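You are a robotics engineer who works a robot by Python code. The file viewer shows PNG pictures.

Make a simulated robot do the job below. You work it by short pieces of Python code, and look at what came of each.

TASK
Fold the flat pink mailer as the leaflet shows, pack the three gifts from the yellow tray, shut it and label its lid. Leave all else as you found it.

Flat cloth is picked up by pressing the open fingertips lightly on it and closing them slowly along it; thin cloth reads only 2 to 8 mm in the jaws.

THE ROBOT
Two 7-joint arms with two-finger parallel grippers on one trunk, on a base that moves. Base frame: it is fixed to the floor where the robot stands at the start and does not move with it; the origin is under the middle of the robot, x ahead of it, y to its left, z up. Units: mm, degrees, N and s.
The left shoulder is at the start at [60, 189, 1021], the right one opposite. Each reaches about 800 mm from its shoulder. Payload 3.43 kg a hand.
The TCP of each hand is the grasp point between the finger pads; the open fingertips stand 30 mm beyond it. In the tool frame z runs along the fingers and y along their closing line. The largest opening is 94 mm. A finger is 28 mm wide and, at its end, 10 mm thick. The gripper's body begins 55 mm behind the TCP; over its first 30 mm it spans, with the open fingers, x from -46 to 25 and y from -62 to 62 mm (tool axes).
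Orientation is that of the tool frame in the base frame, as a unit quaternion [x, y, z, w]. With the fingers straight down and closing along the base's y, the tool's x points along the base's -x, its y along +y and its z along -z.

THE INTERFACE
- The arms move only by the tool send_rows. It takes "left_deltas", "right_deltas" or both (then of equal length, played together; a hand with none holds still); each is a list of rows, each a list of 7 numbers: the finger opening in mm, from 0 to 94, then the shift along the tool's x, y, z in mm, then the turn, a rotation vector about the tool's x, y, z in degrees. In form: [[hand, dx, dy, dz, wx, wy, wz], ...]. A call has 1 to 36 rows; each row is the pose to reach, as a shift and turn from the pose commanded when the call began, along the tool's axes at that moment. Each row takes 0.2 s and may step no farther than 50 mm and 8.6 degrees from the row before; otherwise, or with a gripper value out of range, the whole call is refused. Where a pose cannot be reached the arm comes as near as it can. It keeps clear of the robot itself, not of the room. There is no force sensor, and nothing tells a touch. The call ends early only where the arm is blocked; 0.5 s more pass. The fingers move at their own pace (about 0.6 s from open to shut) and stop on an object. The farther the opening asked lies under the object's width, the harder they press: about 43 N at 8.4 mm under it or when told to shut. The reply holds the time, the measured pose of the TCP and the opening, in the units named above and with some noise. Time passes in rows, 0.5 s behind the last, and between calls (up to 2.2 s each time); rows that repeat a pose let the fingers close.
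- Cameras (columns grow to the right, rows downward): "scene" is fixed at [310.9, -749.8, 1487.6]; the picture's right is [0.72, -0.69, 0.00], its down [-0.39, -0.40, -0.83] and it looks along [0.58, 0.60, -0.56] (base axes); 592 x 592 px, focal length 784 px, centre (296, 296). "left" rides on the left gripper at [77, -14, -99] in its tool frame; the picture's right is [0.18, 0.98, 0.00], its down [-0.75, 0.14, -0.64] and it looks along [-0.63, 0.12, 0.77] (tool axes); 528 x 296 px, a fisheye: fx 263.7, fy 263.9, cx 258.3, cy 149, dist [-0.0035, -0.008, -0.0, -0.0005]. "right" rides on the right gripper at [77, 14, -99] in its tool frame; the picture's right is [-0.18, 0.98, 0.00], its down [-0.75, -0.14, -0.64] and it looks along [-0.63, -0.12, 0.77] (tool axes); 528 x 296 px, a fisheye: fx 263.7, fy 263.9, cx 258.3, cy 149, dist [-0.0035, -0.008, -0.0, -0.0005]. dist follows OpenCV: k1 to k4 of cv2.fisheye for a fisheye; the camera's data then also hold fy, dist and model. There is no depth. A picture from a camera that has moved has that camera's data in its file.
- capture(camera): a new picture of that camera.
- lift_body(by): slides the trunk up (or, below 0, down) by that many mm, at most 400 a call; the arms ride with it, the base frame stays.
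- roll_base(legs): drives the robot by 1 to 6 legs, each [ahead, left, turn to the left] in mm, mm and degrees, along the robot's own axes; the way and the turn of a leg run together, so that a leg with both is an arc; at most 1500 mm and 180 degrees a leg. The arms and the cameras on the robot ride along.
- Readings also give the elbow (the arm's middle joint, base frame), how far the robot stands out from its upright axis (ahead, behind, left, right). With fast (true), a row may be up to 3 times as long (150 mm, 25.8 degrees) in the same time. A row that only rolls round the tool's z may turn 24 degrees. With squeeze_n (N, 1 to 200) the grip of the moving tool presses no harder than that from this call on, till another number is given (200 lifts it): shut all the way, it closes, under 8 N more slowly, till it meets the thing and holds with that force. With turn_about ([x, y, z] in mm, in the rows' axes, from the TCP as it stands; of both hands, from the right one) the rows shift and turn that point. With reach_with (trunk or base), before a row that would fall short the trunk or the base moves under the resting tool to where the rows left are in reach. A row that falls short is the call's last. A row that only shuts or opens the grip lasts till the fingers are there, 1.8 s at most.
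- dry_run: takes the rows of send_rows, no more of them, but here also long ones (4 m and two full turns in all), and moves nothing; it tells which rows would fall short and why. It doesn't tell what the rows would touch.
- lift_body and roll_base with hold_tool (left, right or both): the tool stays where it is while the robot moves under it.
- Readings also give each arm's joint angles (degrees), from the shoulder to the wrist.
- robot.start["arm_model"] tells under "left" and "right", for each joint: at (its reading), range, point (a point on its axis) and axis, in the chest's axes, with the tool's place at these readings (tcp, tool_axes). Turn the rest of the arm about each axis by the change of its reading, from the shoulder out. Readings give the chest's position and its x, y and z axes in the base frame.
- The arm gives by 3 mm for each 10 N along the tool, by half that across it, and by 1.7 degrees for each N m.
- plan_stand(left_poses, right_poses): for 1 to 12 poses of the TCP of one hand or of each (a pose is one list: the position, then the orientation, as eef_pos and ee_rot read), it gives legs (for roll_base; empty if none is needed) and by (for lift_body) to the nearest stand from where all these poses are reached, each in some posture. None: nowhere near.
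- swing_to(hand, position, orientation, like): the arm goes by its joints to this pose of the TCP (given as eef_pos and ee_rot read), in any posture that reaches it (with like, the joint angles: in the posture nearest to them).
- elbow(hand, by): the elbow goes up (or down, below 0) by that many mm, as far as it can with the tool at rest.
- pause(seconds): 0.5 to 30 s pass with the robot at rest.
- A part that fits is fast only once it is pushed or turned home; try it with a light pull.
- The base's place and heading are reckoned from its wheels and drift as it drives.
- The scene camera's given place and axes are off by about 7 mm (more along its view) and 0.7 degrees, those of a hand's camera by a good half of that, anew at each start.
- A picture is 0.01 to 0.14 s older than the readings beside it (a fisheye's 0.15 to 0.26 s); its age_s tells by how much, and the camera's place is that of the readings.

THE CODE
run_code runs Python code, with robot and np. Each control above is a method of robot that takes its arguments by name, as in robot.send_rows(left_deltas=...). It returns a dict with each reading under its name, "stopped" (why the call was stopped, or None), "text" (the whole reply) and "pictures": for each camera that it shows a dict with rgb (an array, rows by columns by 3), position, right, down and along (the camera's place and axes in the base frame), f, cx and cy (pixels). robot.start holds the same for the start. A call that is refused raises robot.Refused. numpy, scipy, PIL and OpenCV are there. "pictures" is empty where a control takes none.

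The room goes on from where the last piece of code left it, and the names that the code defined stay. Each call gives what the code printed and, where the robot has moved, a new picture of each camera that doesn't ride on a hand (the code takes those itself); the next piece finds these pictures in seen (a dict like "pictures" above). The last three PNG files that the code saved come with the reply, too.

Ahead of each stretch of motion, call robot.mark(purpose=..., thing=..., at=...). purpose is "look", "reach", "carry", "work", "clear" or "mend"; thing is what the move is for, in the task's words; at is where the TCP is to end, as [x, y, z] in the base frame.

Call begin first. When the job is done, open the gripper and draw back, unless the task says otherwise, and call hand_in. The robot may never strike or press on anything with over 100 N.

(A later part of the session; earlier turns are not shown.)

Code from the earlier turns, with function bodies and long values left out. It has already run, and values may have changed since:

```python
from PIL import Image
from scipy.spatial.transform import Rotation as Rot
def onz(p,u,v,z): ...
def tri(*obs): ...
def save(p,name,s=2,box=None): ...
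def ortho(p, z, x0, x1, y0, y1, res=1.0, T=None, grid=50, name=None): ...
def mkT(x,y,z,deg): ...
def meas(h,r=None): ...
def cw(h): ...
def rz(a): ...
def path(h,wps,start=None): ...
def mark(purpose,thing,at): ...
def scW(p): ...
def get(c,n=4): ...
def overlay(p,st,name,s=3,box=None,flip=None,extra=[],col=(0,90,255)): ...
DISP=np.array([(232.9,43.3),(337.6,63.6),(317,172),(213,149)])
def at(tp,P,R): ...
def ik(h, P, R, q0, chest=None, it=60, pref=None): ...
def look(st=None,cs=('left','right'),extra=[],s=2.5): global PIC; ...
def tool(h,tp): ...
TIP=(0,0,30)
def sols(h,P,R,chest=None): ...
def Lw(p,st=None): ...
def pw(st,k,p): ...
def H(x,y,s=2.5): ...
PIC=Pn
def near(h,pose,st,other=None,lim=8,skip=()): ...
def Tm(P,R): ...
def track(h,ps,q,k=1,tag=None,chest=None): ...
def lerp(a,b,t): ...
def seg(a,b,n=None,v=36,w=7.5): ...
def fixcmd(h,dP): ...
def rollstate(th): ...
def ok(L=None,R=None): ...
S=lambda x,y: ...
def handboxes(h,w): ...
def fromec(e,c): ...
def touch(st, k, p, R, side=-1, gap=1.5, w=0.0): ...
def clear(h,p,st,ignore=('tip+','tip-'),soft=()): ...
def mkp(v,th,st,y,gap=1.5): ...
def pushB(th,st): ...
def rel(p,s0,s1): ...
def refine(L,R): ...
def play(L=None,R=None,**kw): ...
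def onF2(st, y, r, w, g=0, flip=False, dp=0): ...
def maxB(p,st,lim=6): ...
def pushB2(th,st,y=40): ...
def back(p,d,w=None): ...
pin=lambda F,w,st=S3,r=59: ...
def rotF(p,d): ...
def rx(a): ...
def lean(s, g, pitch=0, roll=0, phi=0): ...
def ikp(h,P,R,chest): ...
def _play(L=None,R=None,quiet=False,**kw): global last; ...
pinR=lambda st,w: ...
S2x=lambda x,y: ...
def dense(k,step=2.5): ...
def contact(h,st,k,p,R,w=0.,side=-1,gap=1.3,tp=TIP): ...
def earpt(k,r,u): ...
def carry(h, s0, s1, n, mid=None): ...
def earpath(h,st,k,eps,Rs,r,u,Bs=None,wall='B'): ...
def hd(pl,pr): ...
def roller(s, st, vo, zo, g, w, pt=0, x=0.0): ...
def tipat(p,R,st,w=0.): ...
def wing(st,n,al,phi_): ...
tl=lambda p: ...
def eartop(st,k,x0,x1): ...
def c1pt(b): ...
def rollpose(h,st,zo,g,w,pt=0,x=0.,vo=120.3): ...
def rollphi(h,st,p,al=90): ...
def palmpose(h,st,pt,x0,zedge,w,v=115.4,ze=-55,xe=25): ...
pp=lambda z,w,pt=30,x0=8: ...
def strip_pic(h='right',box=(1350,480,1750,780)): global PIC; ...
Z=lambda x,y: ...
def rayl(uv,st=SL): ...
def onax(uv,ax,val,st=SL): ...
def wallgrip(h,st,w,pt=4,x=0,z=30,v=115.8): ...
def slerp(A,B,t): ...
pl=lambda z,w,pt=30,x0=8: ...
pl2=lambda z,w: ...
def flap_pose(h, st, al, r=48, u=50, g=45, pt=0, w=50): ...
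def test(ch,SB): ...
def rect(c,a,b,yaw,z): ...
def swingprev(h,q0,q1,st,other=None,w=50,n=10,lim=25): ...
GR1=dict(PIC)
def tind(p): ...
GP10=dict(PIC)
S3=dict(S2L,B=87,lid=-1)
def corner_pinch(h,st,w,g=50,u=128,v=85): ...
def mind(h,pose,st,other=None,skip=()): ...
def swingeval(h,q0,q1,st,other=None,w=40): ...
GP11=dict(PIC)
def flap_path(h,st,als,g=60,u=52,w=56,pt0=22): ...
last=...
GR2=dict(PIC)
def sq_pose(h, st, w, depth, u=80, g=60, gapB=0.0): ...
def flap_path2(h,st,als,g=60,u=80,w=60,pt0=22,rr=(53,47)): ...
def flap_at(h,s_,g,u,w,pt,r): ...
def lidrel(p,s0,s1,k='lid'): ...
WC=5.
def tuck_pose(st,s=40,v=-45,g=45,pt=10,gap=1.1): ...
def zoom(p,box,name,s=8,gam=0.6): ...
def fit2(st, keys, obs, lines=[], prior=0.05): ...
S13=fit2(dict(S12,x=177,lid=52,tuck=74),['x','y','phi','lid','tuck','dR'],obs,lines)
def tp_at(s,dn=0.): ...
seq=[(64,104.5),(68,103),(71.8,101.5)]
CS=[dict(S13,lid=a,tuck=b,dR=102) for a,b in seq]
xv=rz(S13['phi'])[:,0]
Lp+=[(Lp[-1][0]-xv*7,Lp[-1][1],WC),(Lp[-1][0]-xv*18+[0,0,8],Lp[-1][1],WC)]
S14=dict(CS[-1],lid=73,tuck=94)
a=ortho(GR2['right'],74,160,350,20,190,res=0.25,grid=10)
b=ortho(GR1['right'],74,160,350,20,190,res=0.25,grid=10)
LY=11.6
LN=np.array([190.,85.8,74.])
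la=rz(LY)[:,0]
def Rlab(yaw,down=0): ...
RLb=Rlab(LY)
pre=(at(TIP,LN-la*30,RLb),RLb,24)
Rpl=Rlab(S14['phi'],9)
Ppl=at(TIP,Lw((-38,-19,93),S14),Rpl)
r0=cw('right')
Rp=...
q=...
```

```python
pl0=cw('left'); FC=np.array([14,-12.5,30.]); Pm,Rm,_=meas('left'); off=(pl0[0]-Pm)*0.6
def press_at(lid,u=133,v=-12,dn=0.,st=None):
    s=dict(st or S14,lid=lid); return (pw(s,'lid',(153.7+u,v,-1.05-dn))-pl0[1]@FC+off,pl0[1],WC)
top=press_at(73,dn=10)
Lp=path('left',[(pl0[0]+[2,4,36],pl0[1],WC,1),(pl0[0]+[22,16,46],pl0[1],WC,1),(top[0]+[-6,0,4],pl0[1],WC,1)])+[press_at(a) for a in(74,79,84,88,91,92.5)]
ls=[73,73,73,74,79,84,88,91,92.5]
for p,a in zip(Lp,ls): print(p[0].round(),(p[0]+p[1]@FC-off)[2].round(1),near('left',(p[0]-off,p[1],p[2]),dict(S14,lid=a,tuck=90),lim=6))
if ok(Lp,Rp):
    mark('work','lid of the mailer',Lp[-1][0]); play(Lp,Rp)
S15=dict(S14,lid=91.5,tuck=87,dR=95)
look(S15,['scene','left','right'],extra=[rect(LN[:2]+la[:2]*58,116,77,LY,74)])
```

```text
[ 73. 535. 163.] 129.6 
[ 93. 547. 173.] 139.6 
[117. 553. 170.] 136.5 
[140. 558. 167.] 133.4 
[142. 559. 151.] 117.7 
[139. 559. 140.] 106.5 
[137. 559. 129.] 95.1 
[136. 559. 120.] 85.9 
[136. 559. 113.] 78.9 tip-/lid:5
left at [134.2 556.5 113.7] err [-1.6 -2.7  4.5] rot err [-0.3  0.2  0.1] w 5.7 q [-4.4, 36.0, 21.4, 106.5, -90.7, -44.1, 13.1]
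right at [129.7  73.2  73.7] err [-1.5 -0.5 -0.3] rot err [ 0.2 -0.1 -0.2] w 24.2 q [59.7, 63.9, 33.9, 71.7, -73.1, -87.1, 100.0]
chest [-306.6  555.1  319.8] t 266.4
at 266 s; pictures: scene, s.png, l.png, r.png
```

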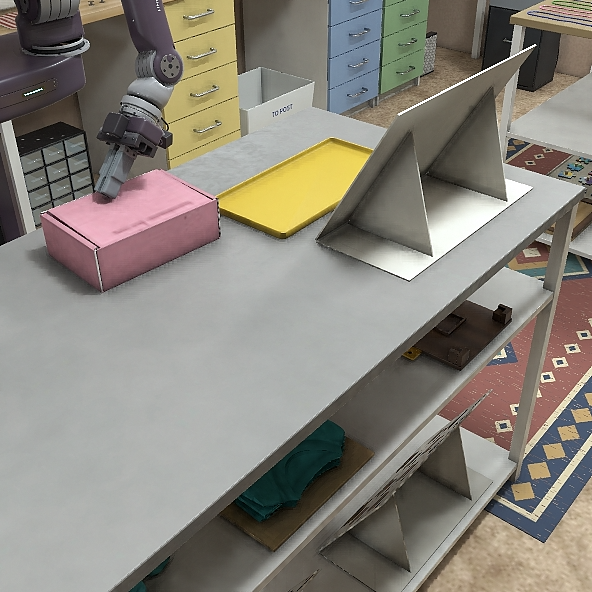

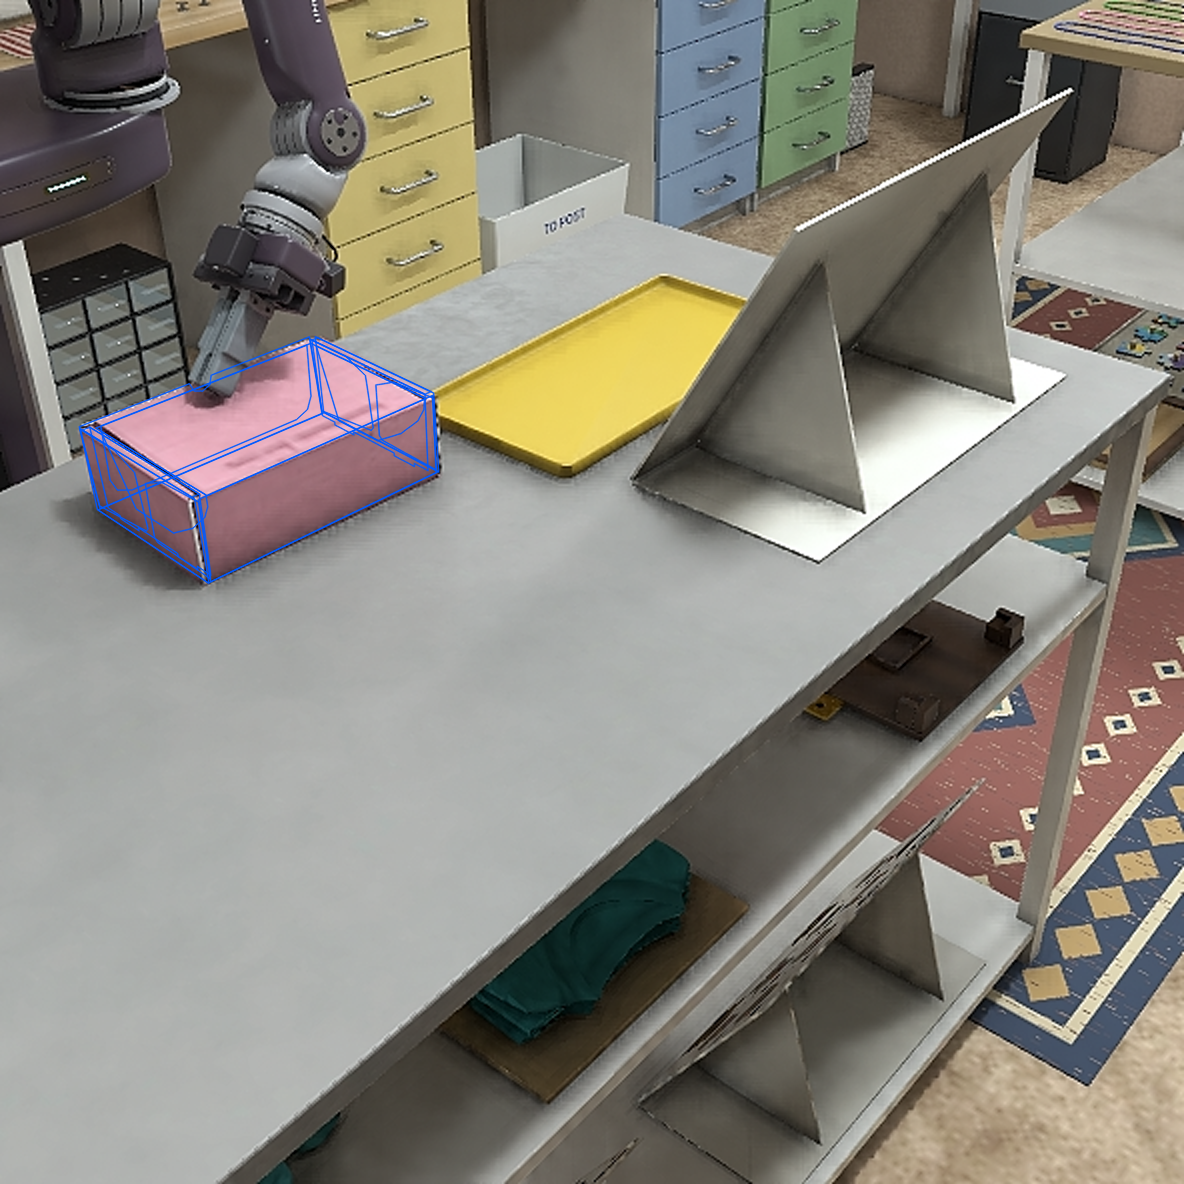

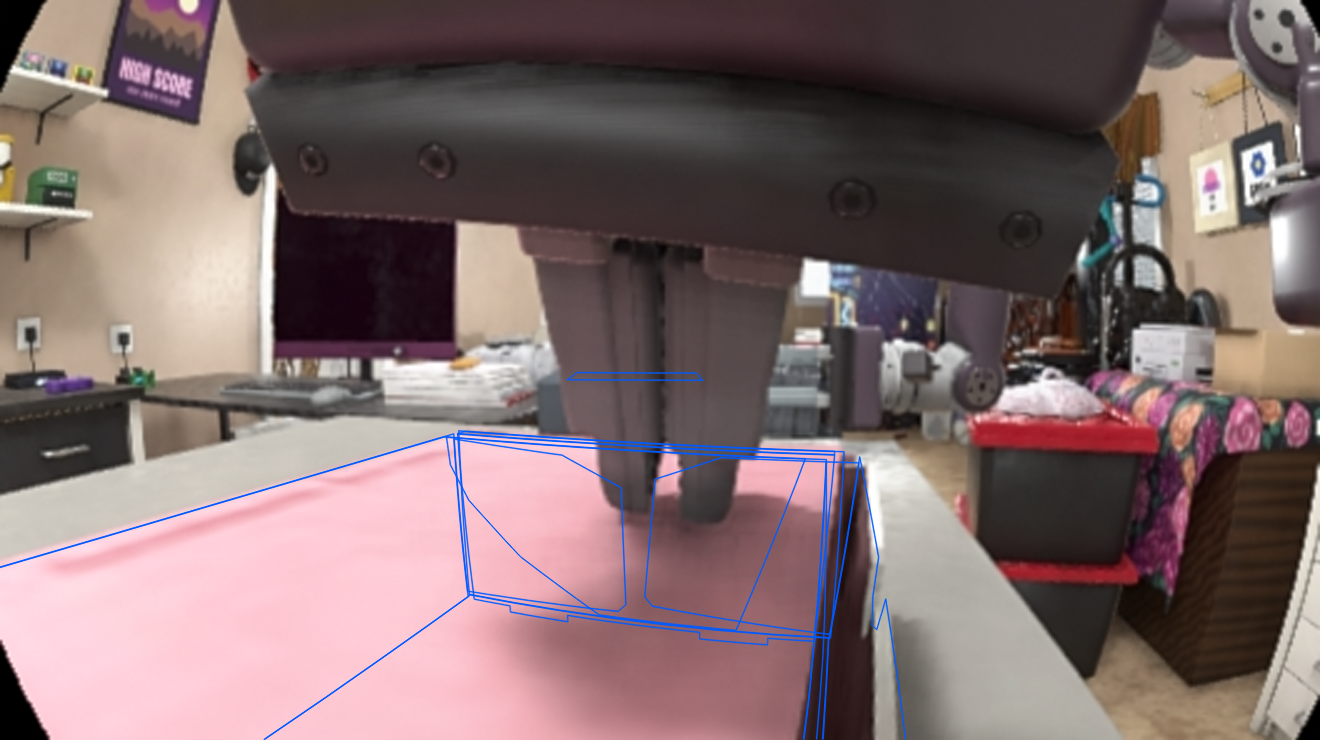

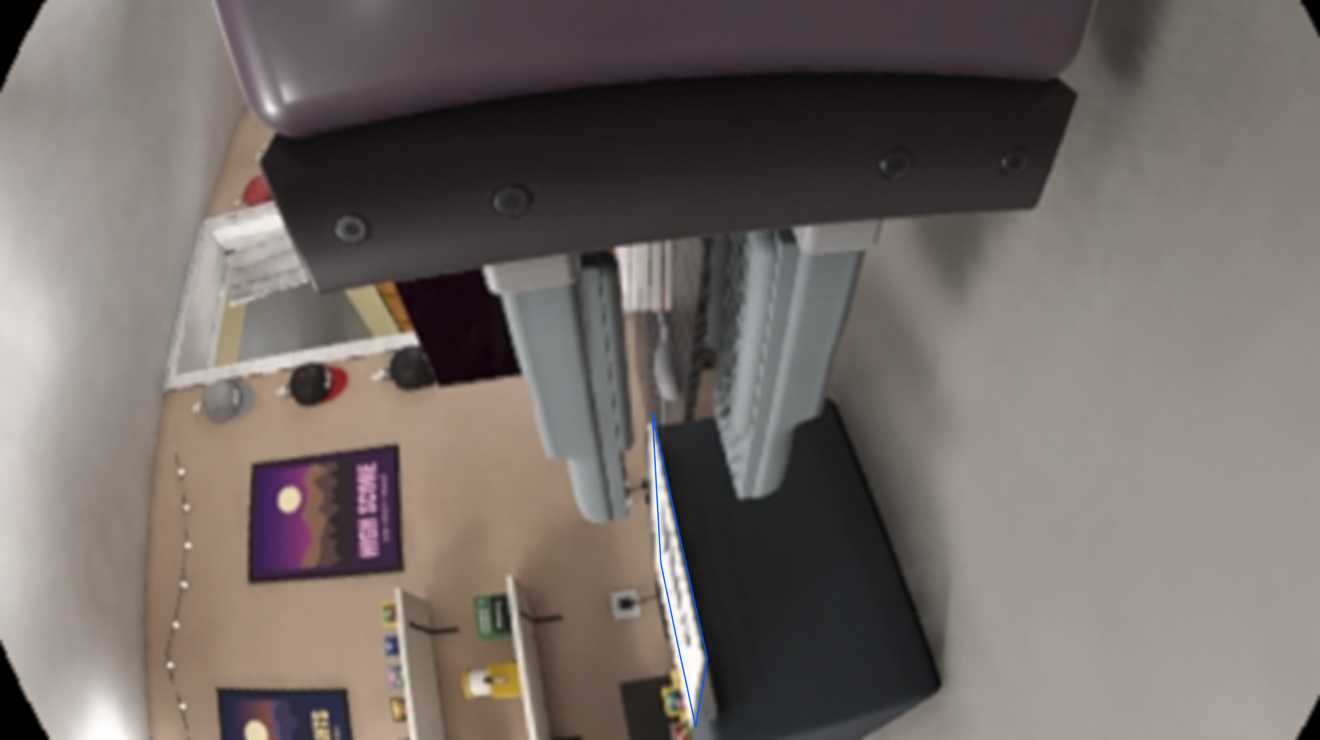

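```python
GL1=dict(PIC); z0=meas('left')[0][2]
c=cw('left'); mark('work','lid of the mailer',c[0]+[0,0,-4.5]); play([(c[0]+[0,0,-4.5],c[1],WC)])
print('moved',meas('left')[0][2]-z0,'corner z',tool('left',FC)[2])
look(S15,['left']); save(PIC['scene'],'s.png',s=6,box=(25,150,235,305))
```

```text
left at [135.3 558.6 112.1] err [-0.6 -0.5  7.4] rot err [-0.7 -0.1  0.1] w 5.2 q [-4.3, 36.2, 21.6, 106.2, -90.3, -44.4, 12.4]
right at [129.3  72.4  74.4] err [-2.  -1.3  0.4] rot err [ 0.2 -0.2 -0.2] w 24.2 q [59.7, 64.0, 33.9, 71.7, -73.1, -87.1, 100.0]
chest [-308.1  554.4  321.5] t 266.9
moved -1.6000000000000227 corner z 79.90928852272421
at 267 s; pictures: scene, l.png, s.png
```

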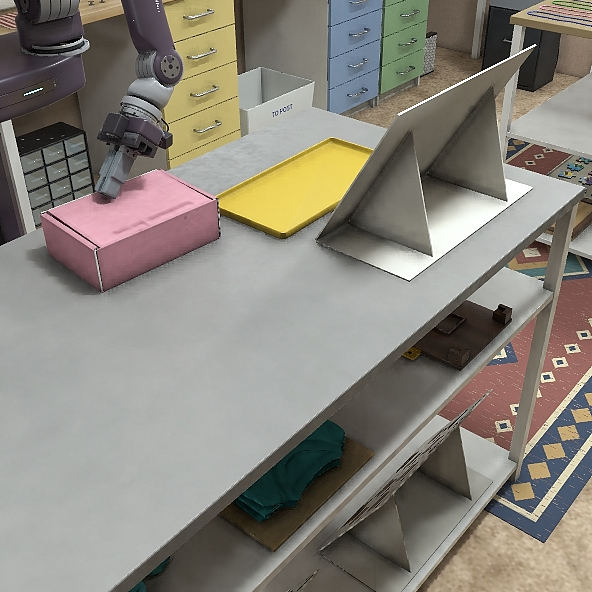

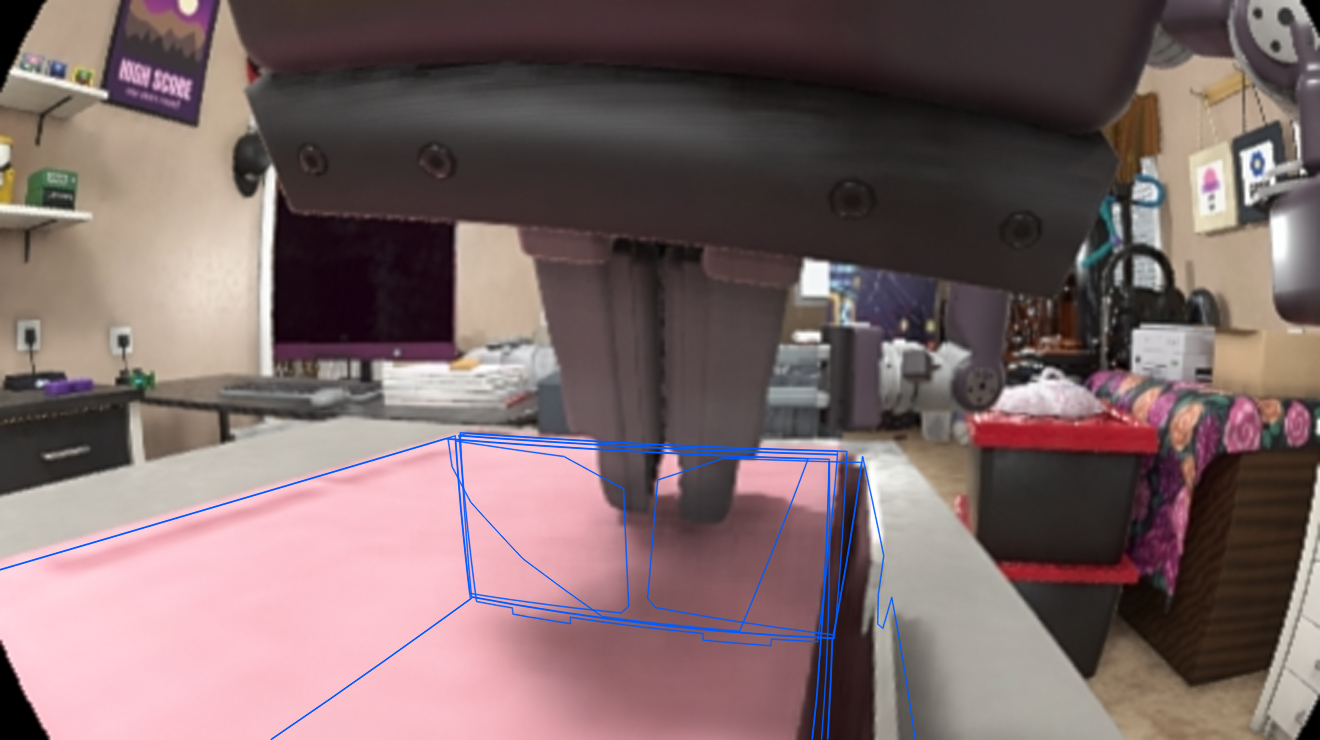

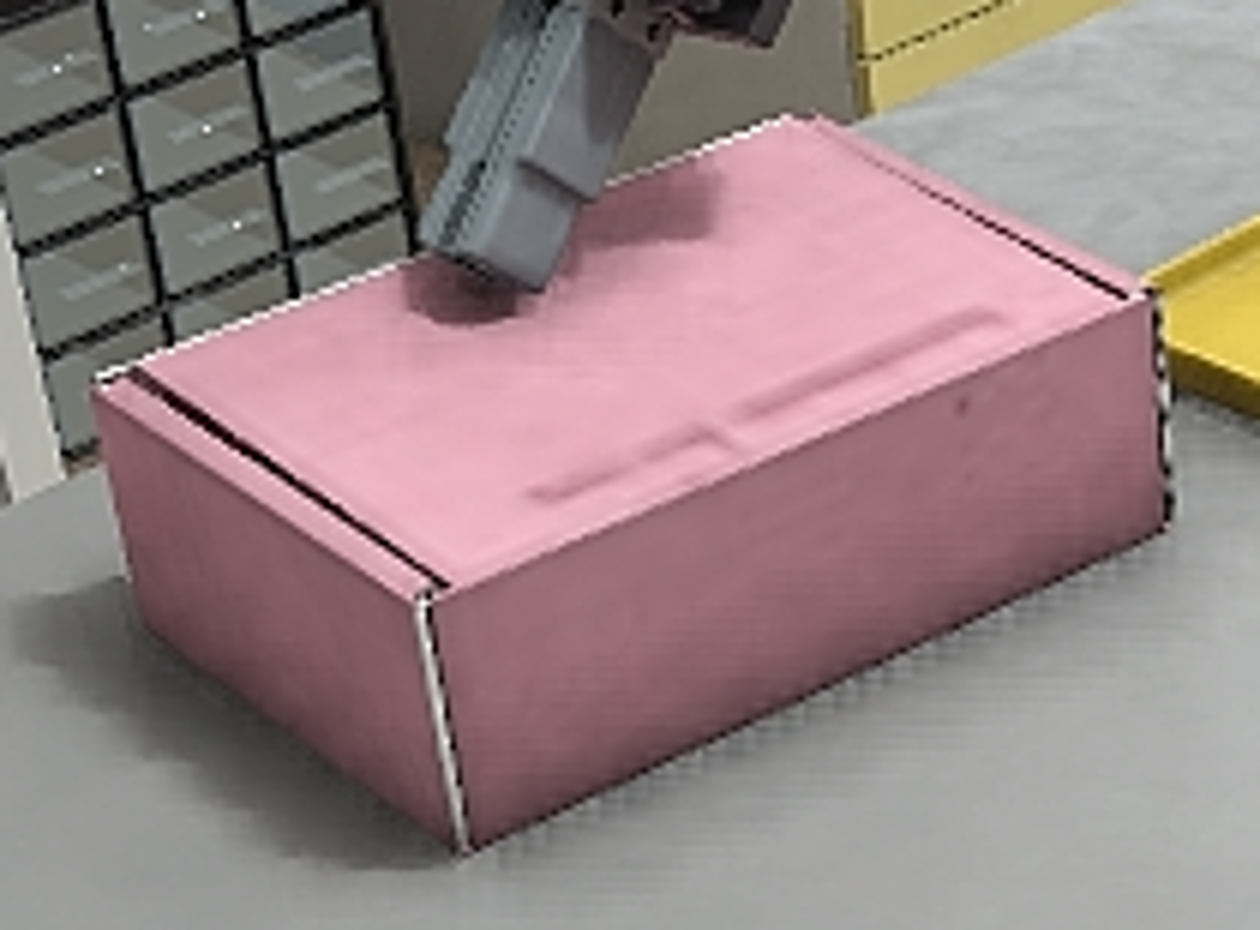

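```python
T=mkT(S3['x'],S3['y'],0,0)
a=ortho(GP11['left'],14,-90,90,-135,135,res=0.3,T=T,grid=10); b=ortho(GP10['left'],14,-90,90,-135,135,res=0.3,T=T,grid=10); c=ortho(GP11['left'],3,-90,90,-135,135,res=0.3,T=T,grid=10)
Image.fromarray(np.concatenate([a,b,c],1)).save('a.png')
zoom(get('left',12),(280,160,380,296),'z.png',s=8,gam=0.8)
```

```text
at 267 s; pictures: a.png, z.png
```

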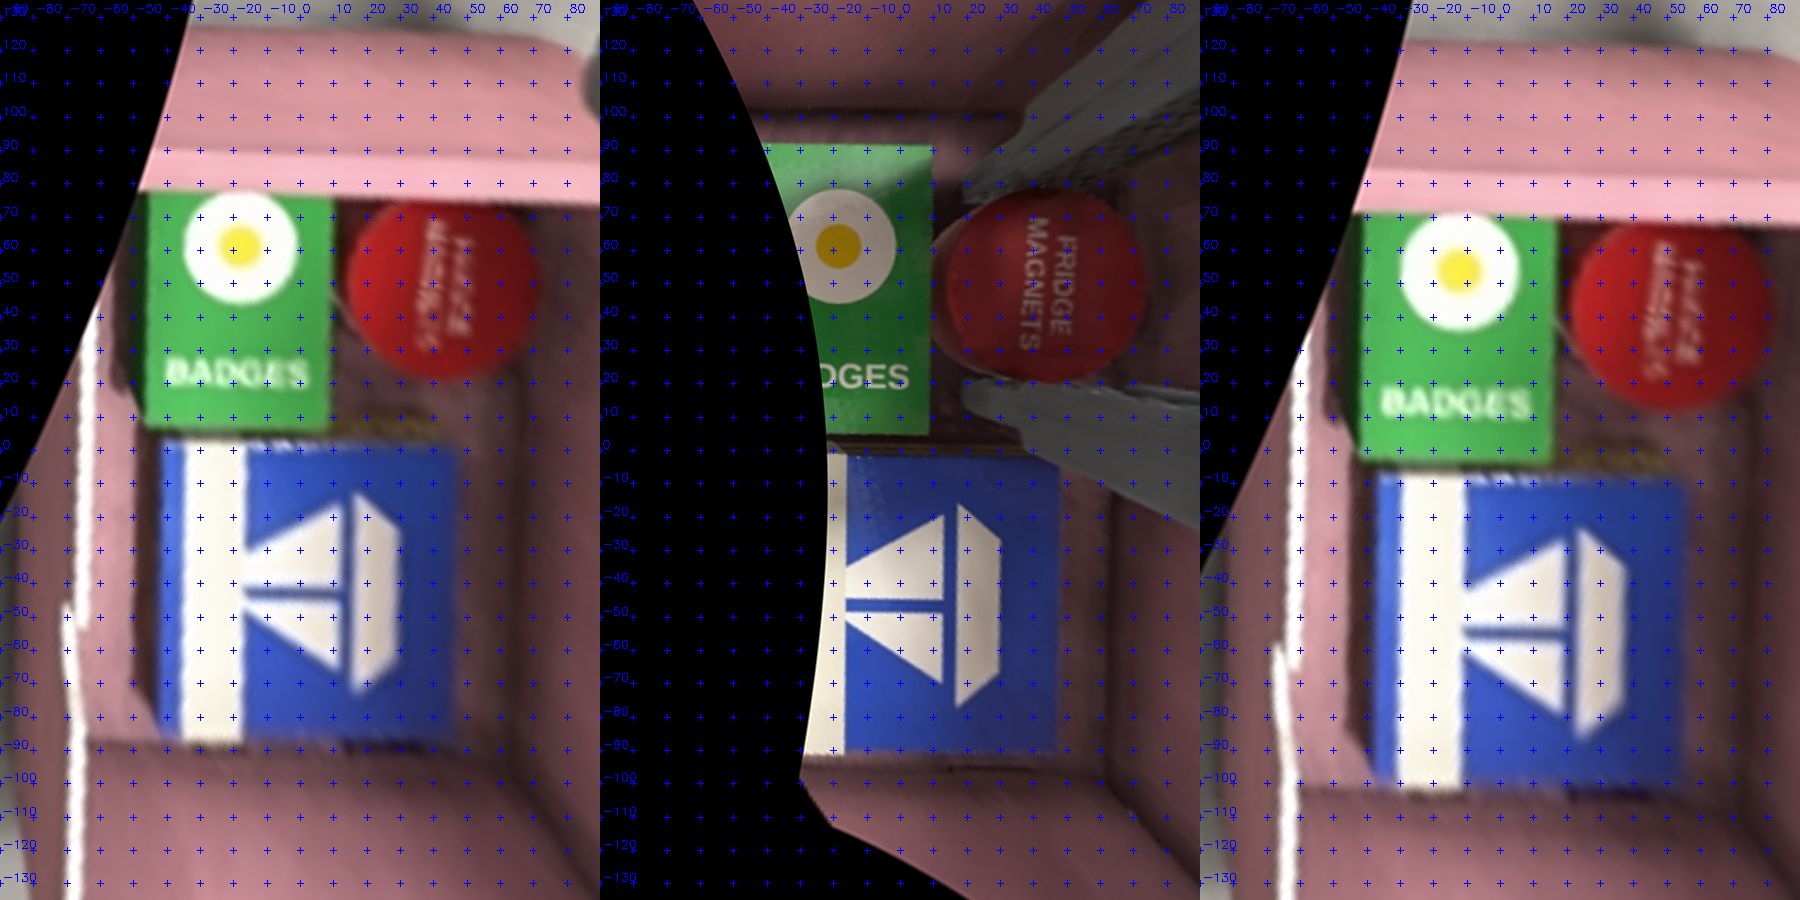

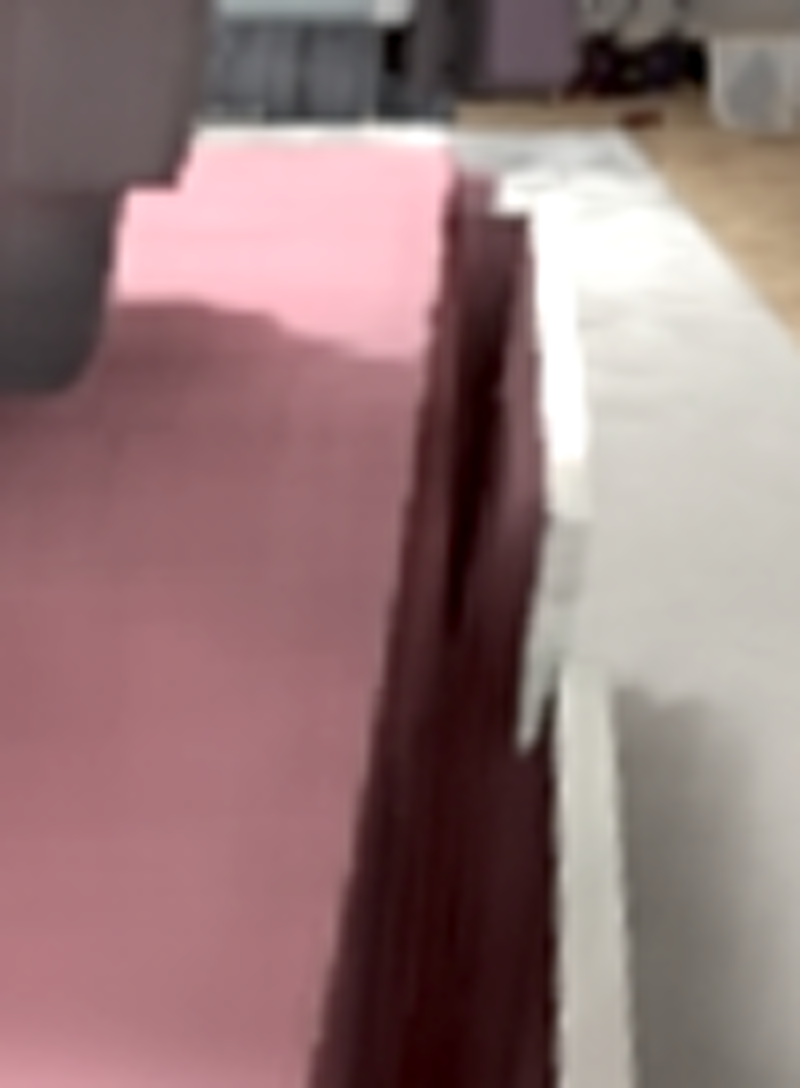

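```python
GL2=dict(PIC)
c=cw('left'); hov=(Lw((38,42,112),S15)-c[1]@FC,c[1],WC)
Lp=path('left',[(c[0]+[0,0,14],c[1],WC,1),(c[0]+[20,12,34],c[1],WC,1),(hov[0],c[1],WC,2)])
r0=cw('right'); Pm=meas('right')[0]; offR=r0[0]-Pm
g=at(TIP,LN+la*17+[0,0,0.3],RLb)+offR*[1,1,1]
Rp=path('right',[(g-la*14,RLb,20,2),(g,RLb,18,2)])
if ok(Lp,Rp):
    mark('reach','label',g); play(Lp,Rp)
LR=rect(LN[:2]+la[:2]*58,116,77,LY,74)
look(S15,['left','right'],extra=[LR]); save(PIC['scene'],'s.png',s=6,box=(25,150,235,305))
print((tool('right',TIP)-LN)@rz(LY))
```

```text
left at [226.8 605.2 143.1] err [-1.8 -1.  -1.2] rot err [0.3 0.1 0.3] w 5.4 q [2.8, 45.6, 9.5, 91.4, -112.8, -50.3, 35.5]
right at [178.7  83.   74.8] err [-0.6 -1.5  0.9] rot err [0.2 0.1 0. ] w 18.2 q [52.9, 65.9, 31.7, 68.8, -66.9, -84.5, 102.7]
chest [-303.9  554.7  320.6] t 268.9
[18.3 -0.4  0.8]
at 269 s; pictures: scene, l.png, r.png, s.png
```

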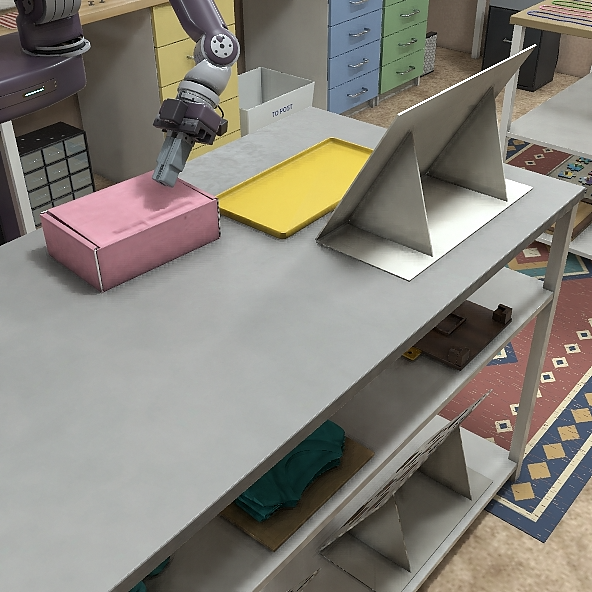

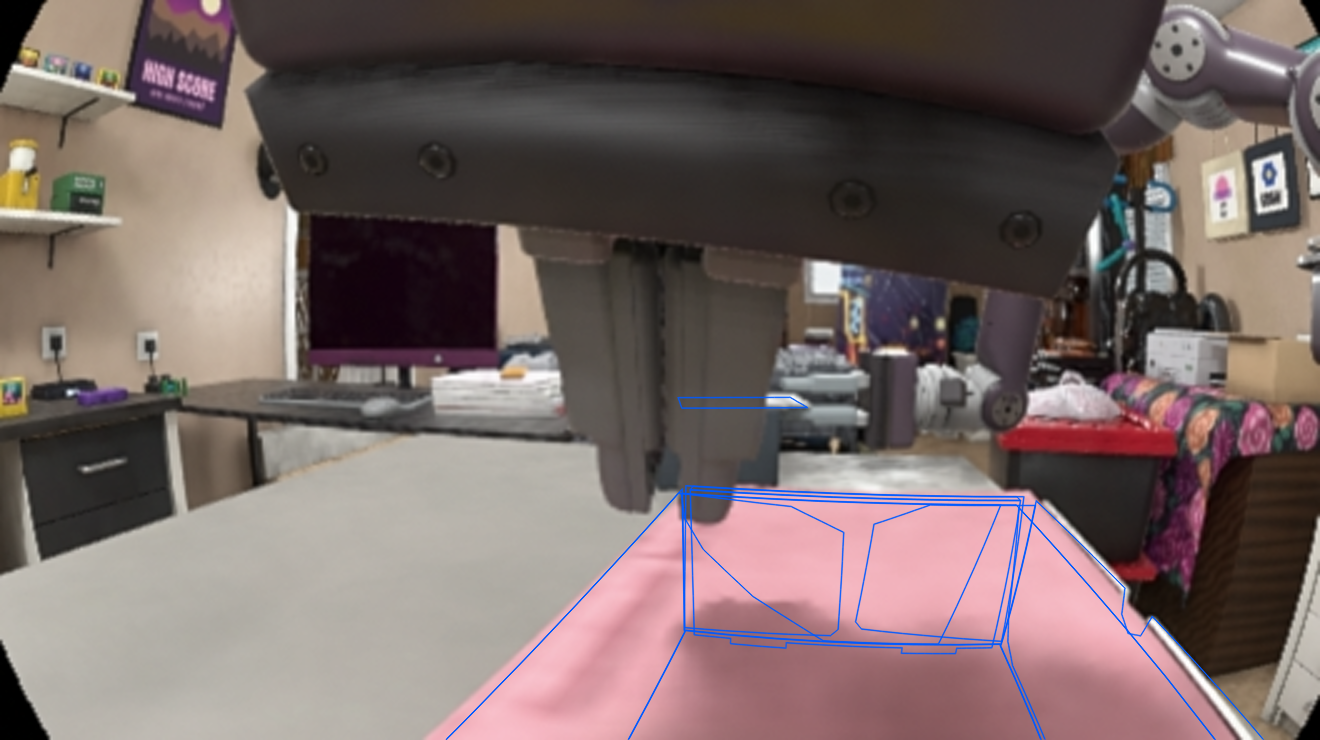

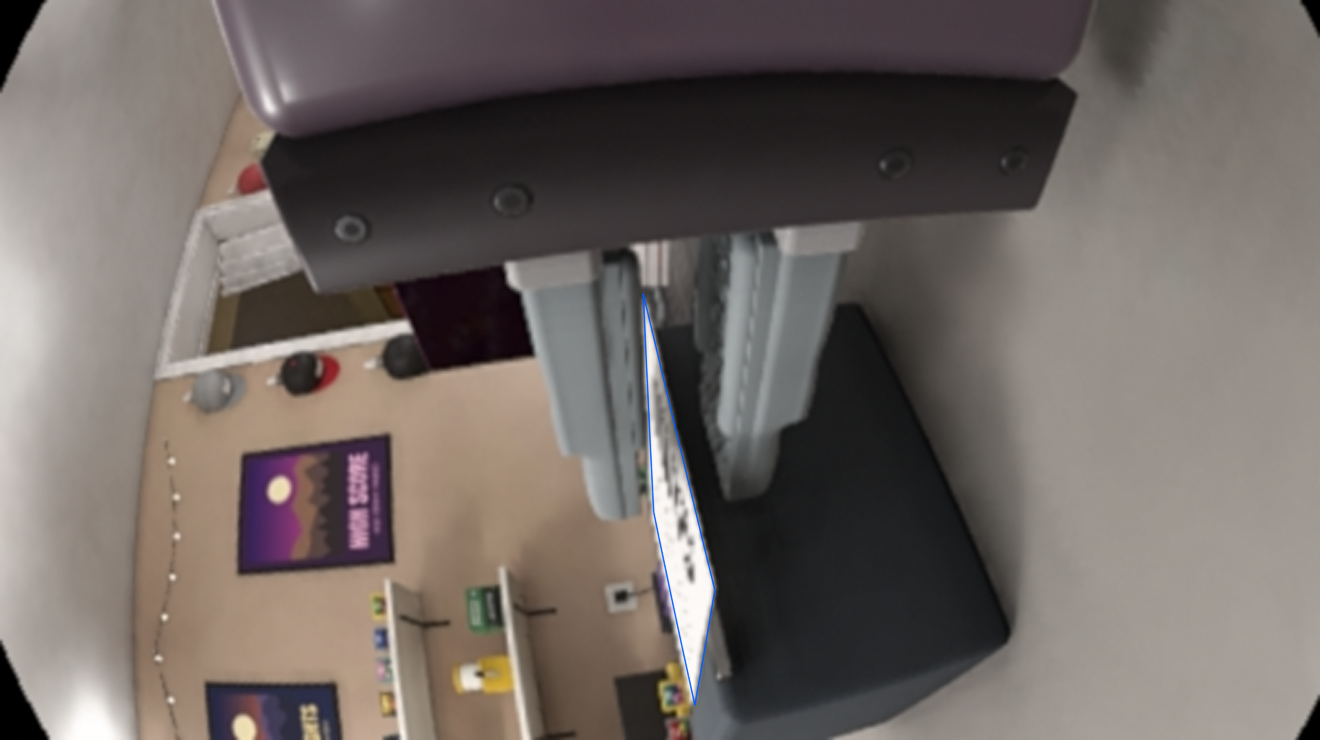

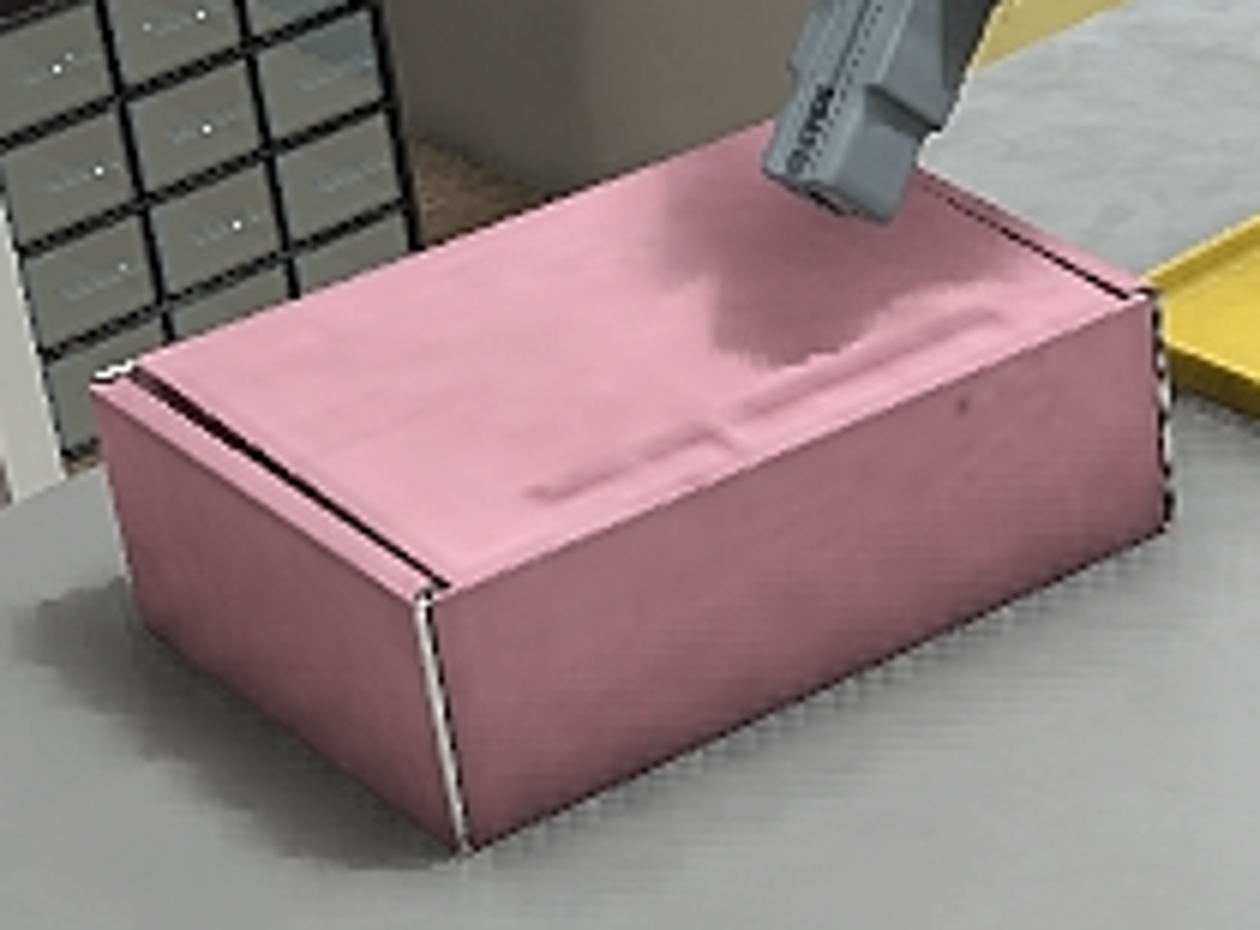

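```python
GL3=dict(PIC); c=cw('right')
mark('reach','label',c[0]); play(None,[(c[0]+[0,0,-0.3],c[1],8),(c[0]+[0,0,-0.3],c[1],0)],squeeze_n=25,quiet=True); print('width',meas('right')[2])
HG=meas('right'); GL4={'right':get('right')}
c=cw('right'); Rp=[(c[0]-la*3+[0,0,2],c[1],0),(c[0]-la*8+[0,0,7],c[1],0)]
mark('carry','label',Rp[-1][0]); play(None,Rp)
Tlab=np.linalg.inv(Tm(HG[0],HG[1]))
def label_now(h=None):
    P,R,_=h or meas('right'); T=Tm(P,R)@Tlab; return [T[:3,:3]@v+T[:3,3] for v in LR]
look(None,['right'],extra=[label_now(),[np.array([*d,72.]) for d in DISP]]); overlay(GL4['right'],None,'a.png',s=2.5,extra=[LR,[np.array([*d,72.]) for d in DISP]])
```

```text
width 0.9
left at [226.1 605.6 143.9] err [-2.6 -0.6 -0.4] rot err [0.2 0.1 0.2] w 5.4 q [2.9, 45.5, 9.5, 91.5, -112.9, -50.3, 35.4]
right at [172.7  82.9  81.3] err [ 1.3 -0.   0.7] rot err [-0.1 -0.1 -0.3] w 0.8 q [53.7, 64.0, 32.4, 70.5, -67.5, -85.0, 101.9]
chest [-304.1  554.9  320.6] t 270.8
at 271 s; pictures: scene, r.png, a.png
```

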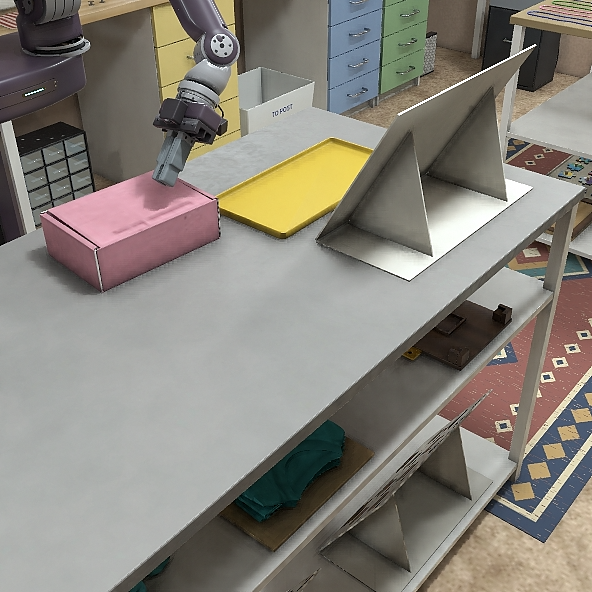

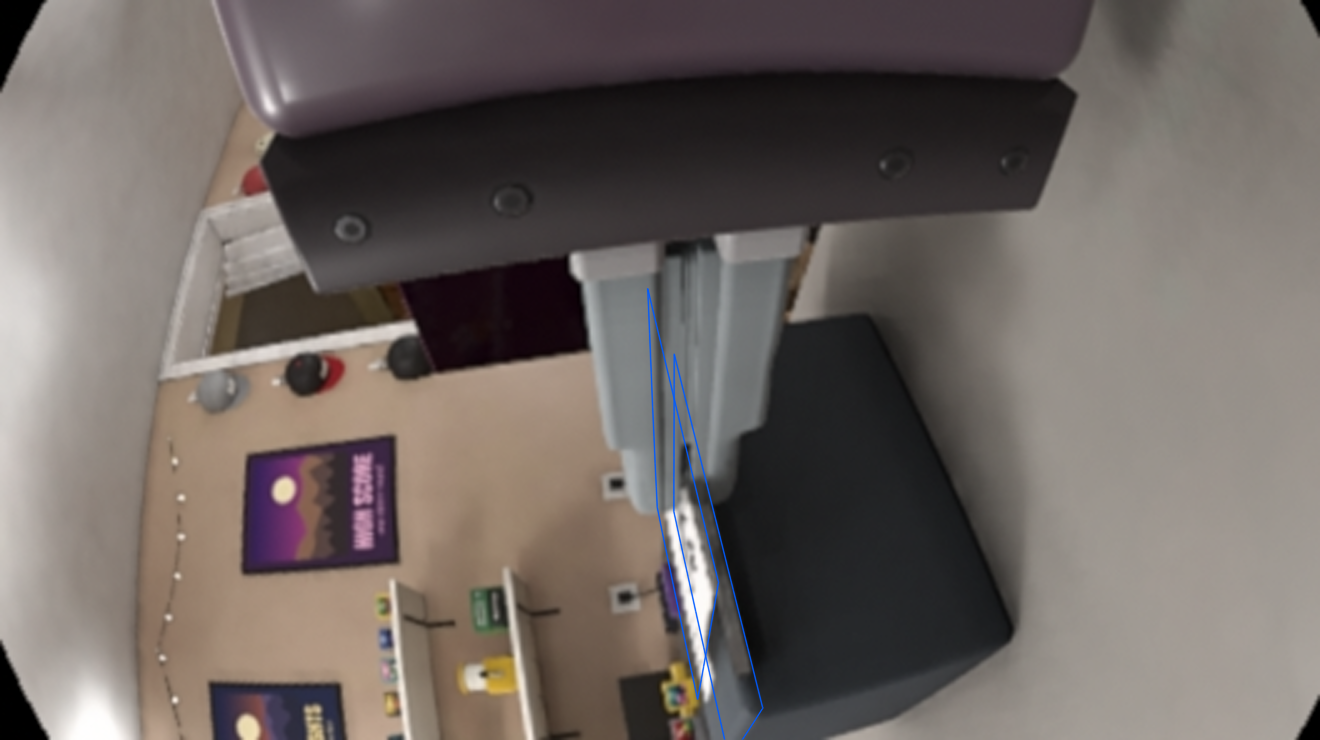

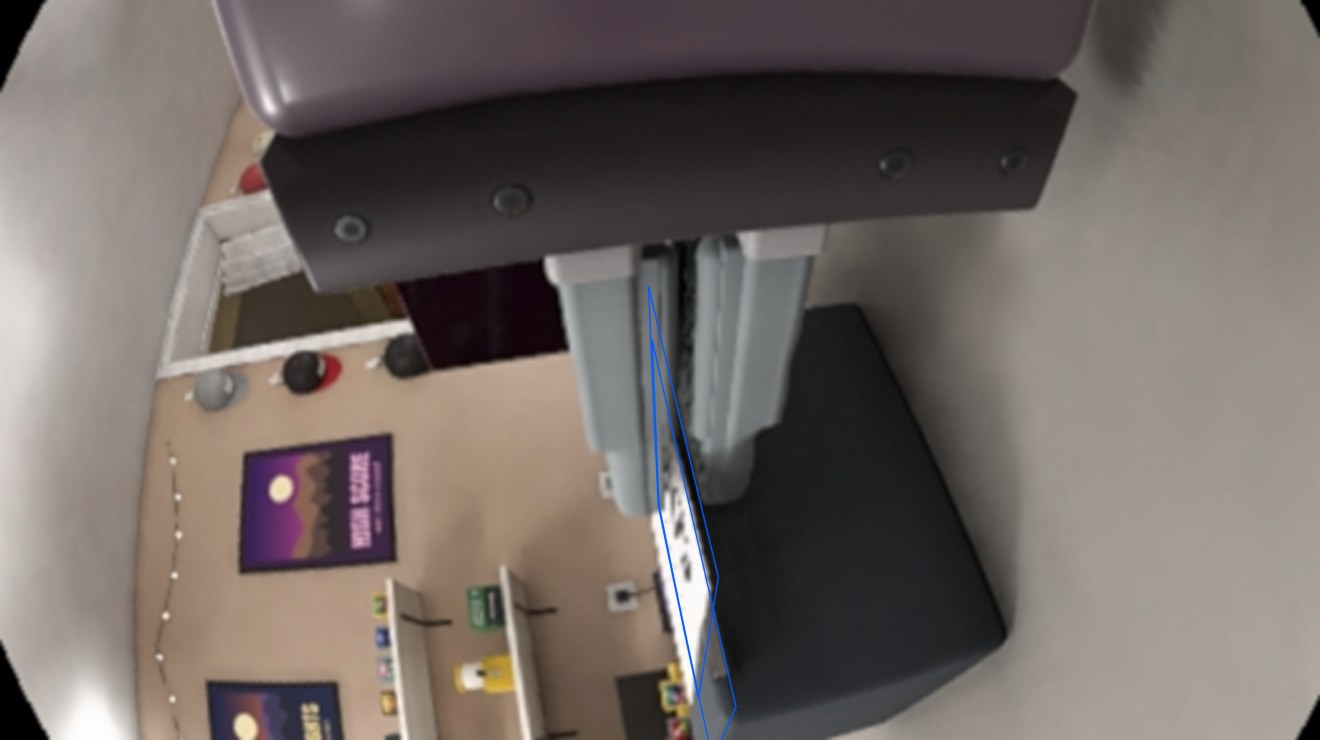

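```python
S6x=lambda x,y:(25+(x+.5)/6-.5,150+(y+.5)/6-.5)
obs=[('scene','lid',(307.5,-108.5,-1),S6x(138,362)),('scene','lid',(153.7,-108.5,-1),S6x(452,587)),('scene','base',(78.75,-119.5),S6x(462,857)),('scene','base',(78.75,119.5),S6x(1172,527)),('scene','oR',(-78.75,-195.5,-1),S6x(90,387)),('scene','oL',(78.75,195.5,-1),S6x(1160,290)),('scene','lid',(153.7,108.5,-1),S6x(1127,301)),('scene','oR',(78.75,-195.5,-1),S6x(415,600)),
('left','lid',(307.5,-108.5,-1),H(1031,490)),('left','lid',(153.7,-108.5,-1),H(684,488)),('left','F',(-153.7,11),H(1153,619)),('left','F',(-153.7,-11),H(1126,589))]
lines=[('left','lid',(153.7,-100,-1),(153.7,100,-1),H(422,740))]
S16=fit2(dict(S15,lid=90),['x','y','phi','lid','B'],obs,lines,prior=0.1)
for p in((153.7,0,-1),(307.5,0,-1)): print(pw(S16,'lid',p).round(1))
TGT=lambda st:[pw(st,'lid',(230.6+a,-19+b,-1.2)) for a,b in((-58,38.5),(-58,-38.5),(58,-38.5),(58,38.5))]
look(S16,['left'],extra=[TGT(S16)]); overlay(PIC['scene'],S16,'s.png',s=6,box=(150,900,1410,1830),extra=[TGT(S16)])
```

```text
{'x': 179.9, 'y': 555.7, 'phi': -6.1, 'lid': 88.9, 'B': 89.0} res [1.5 1.1 1.8 1.  1.9 1.8 0.5 1.6 2.9 1.1 1.2 0.8 0.1]
[259.5 547.2  77.7]
[106.7 563.5  83.4]
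at 271 s; pictures: l.png, s.png
```

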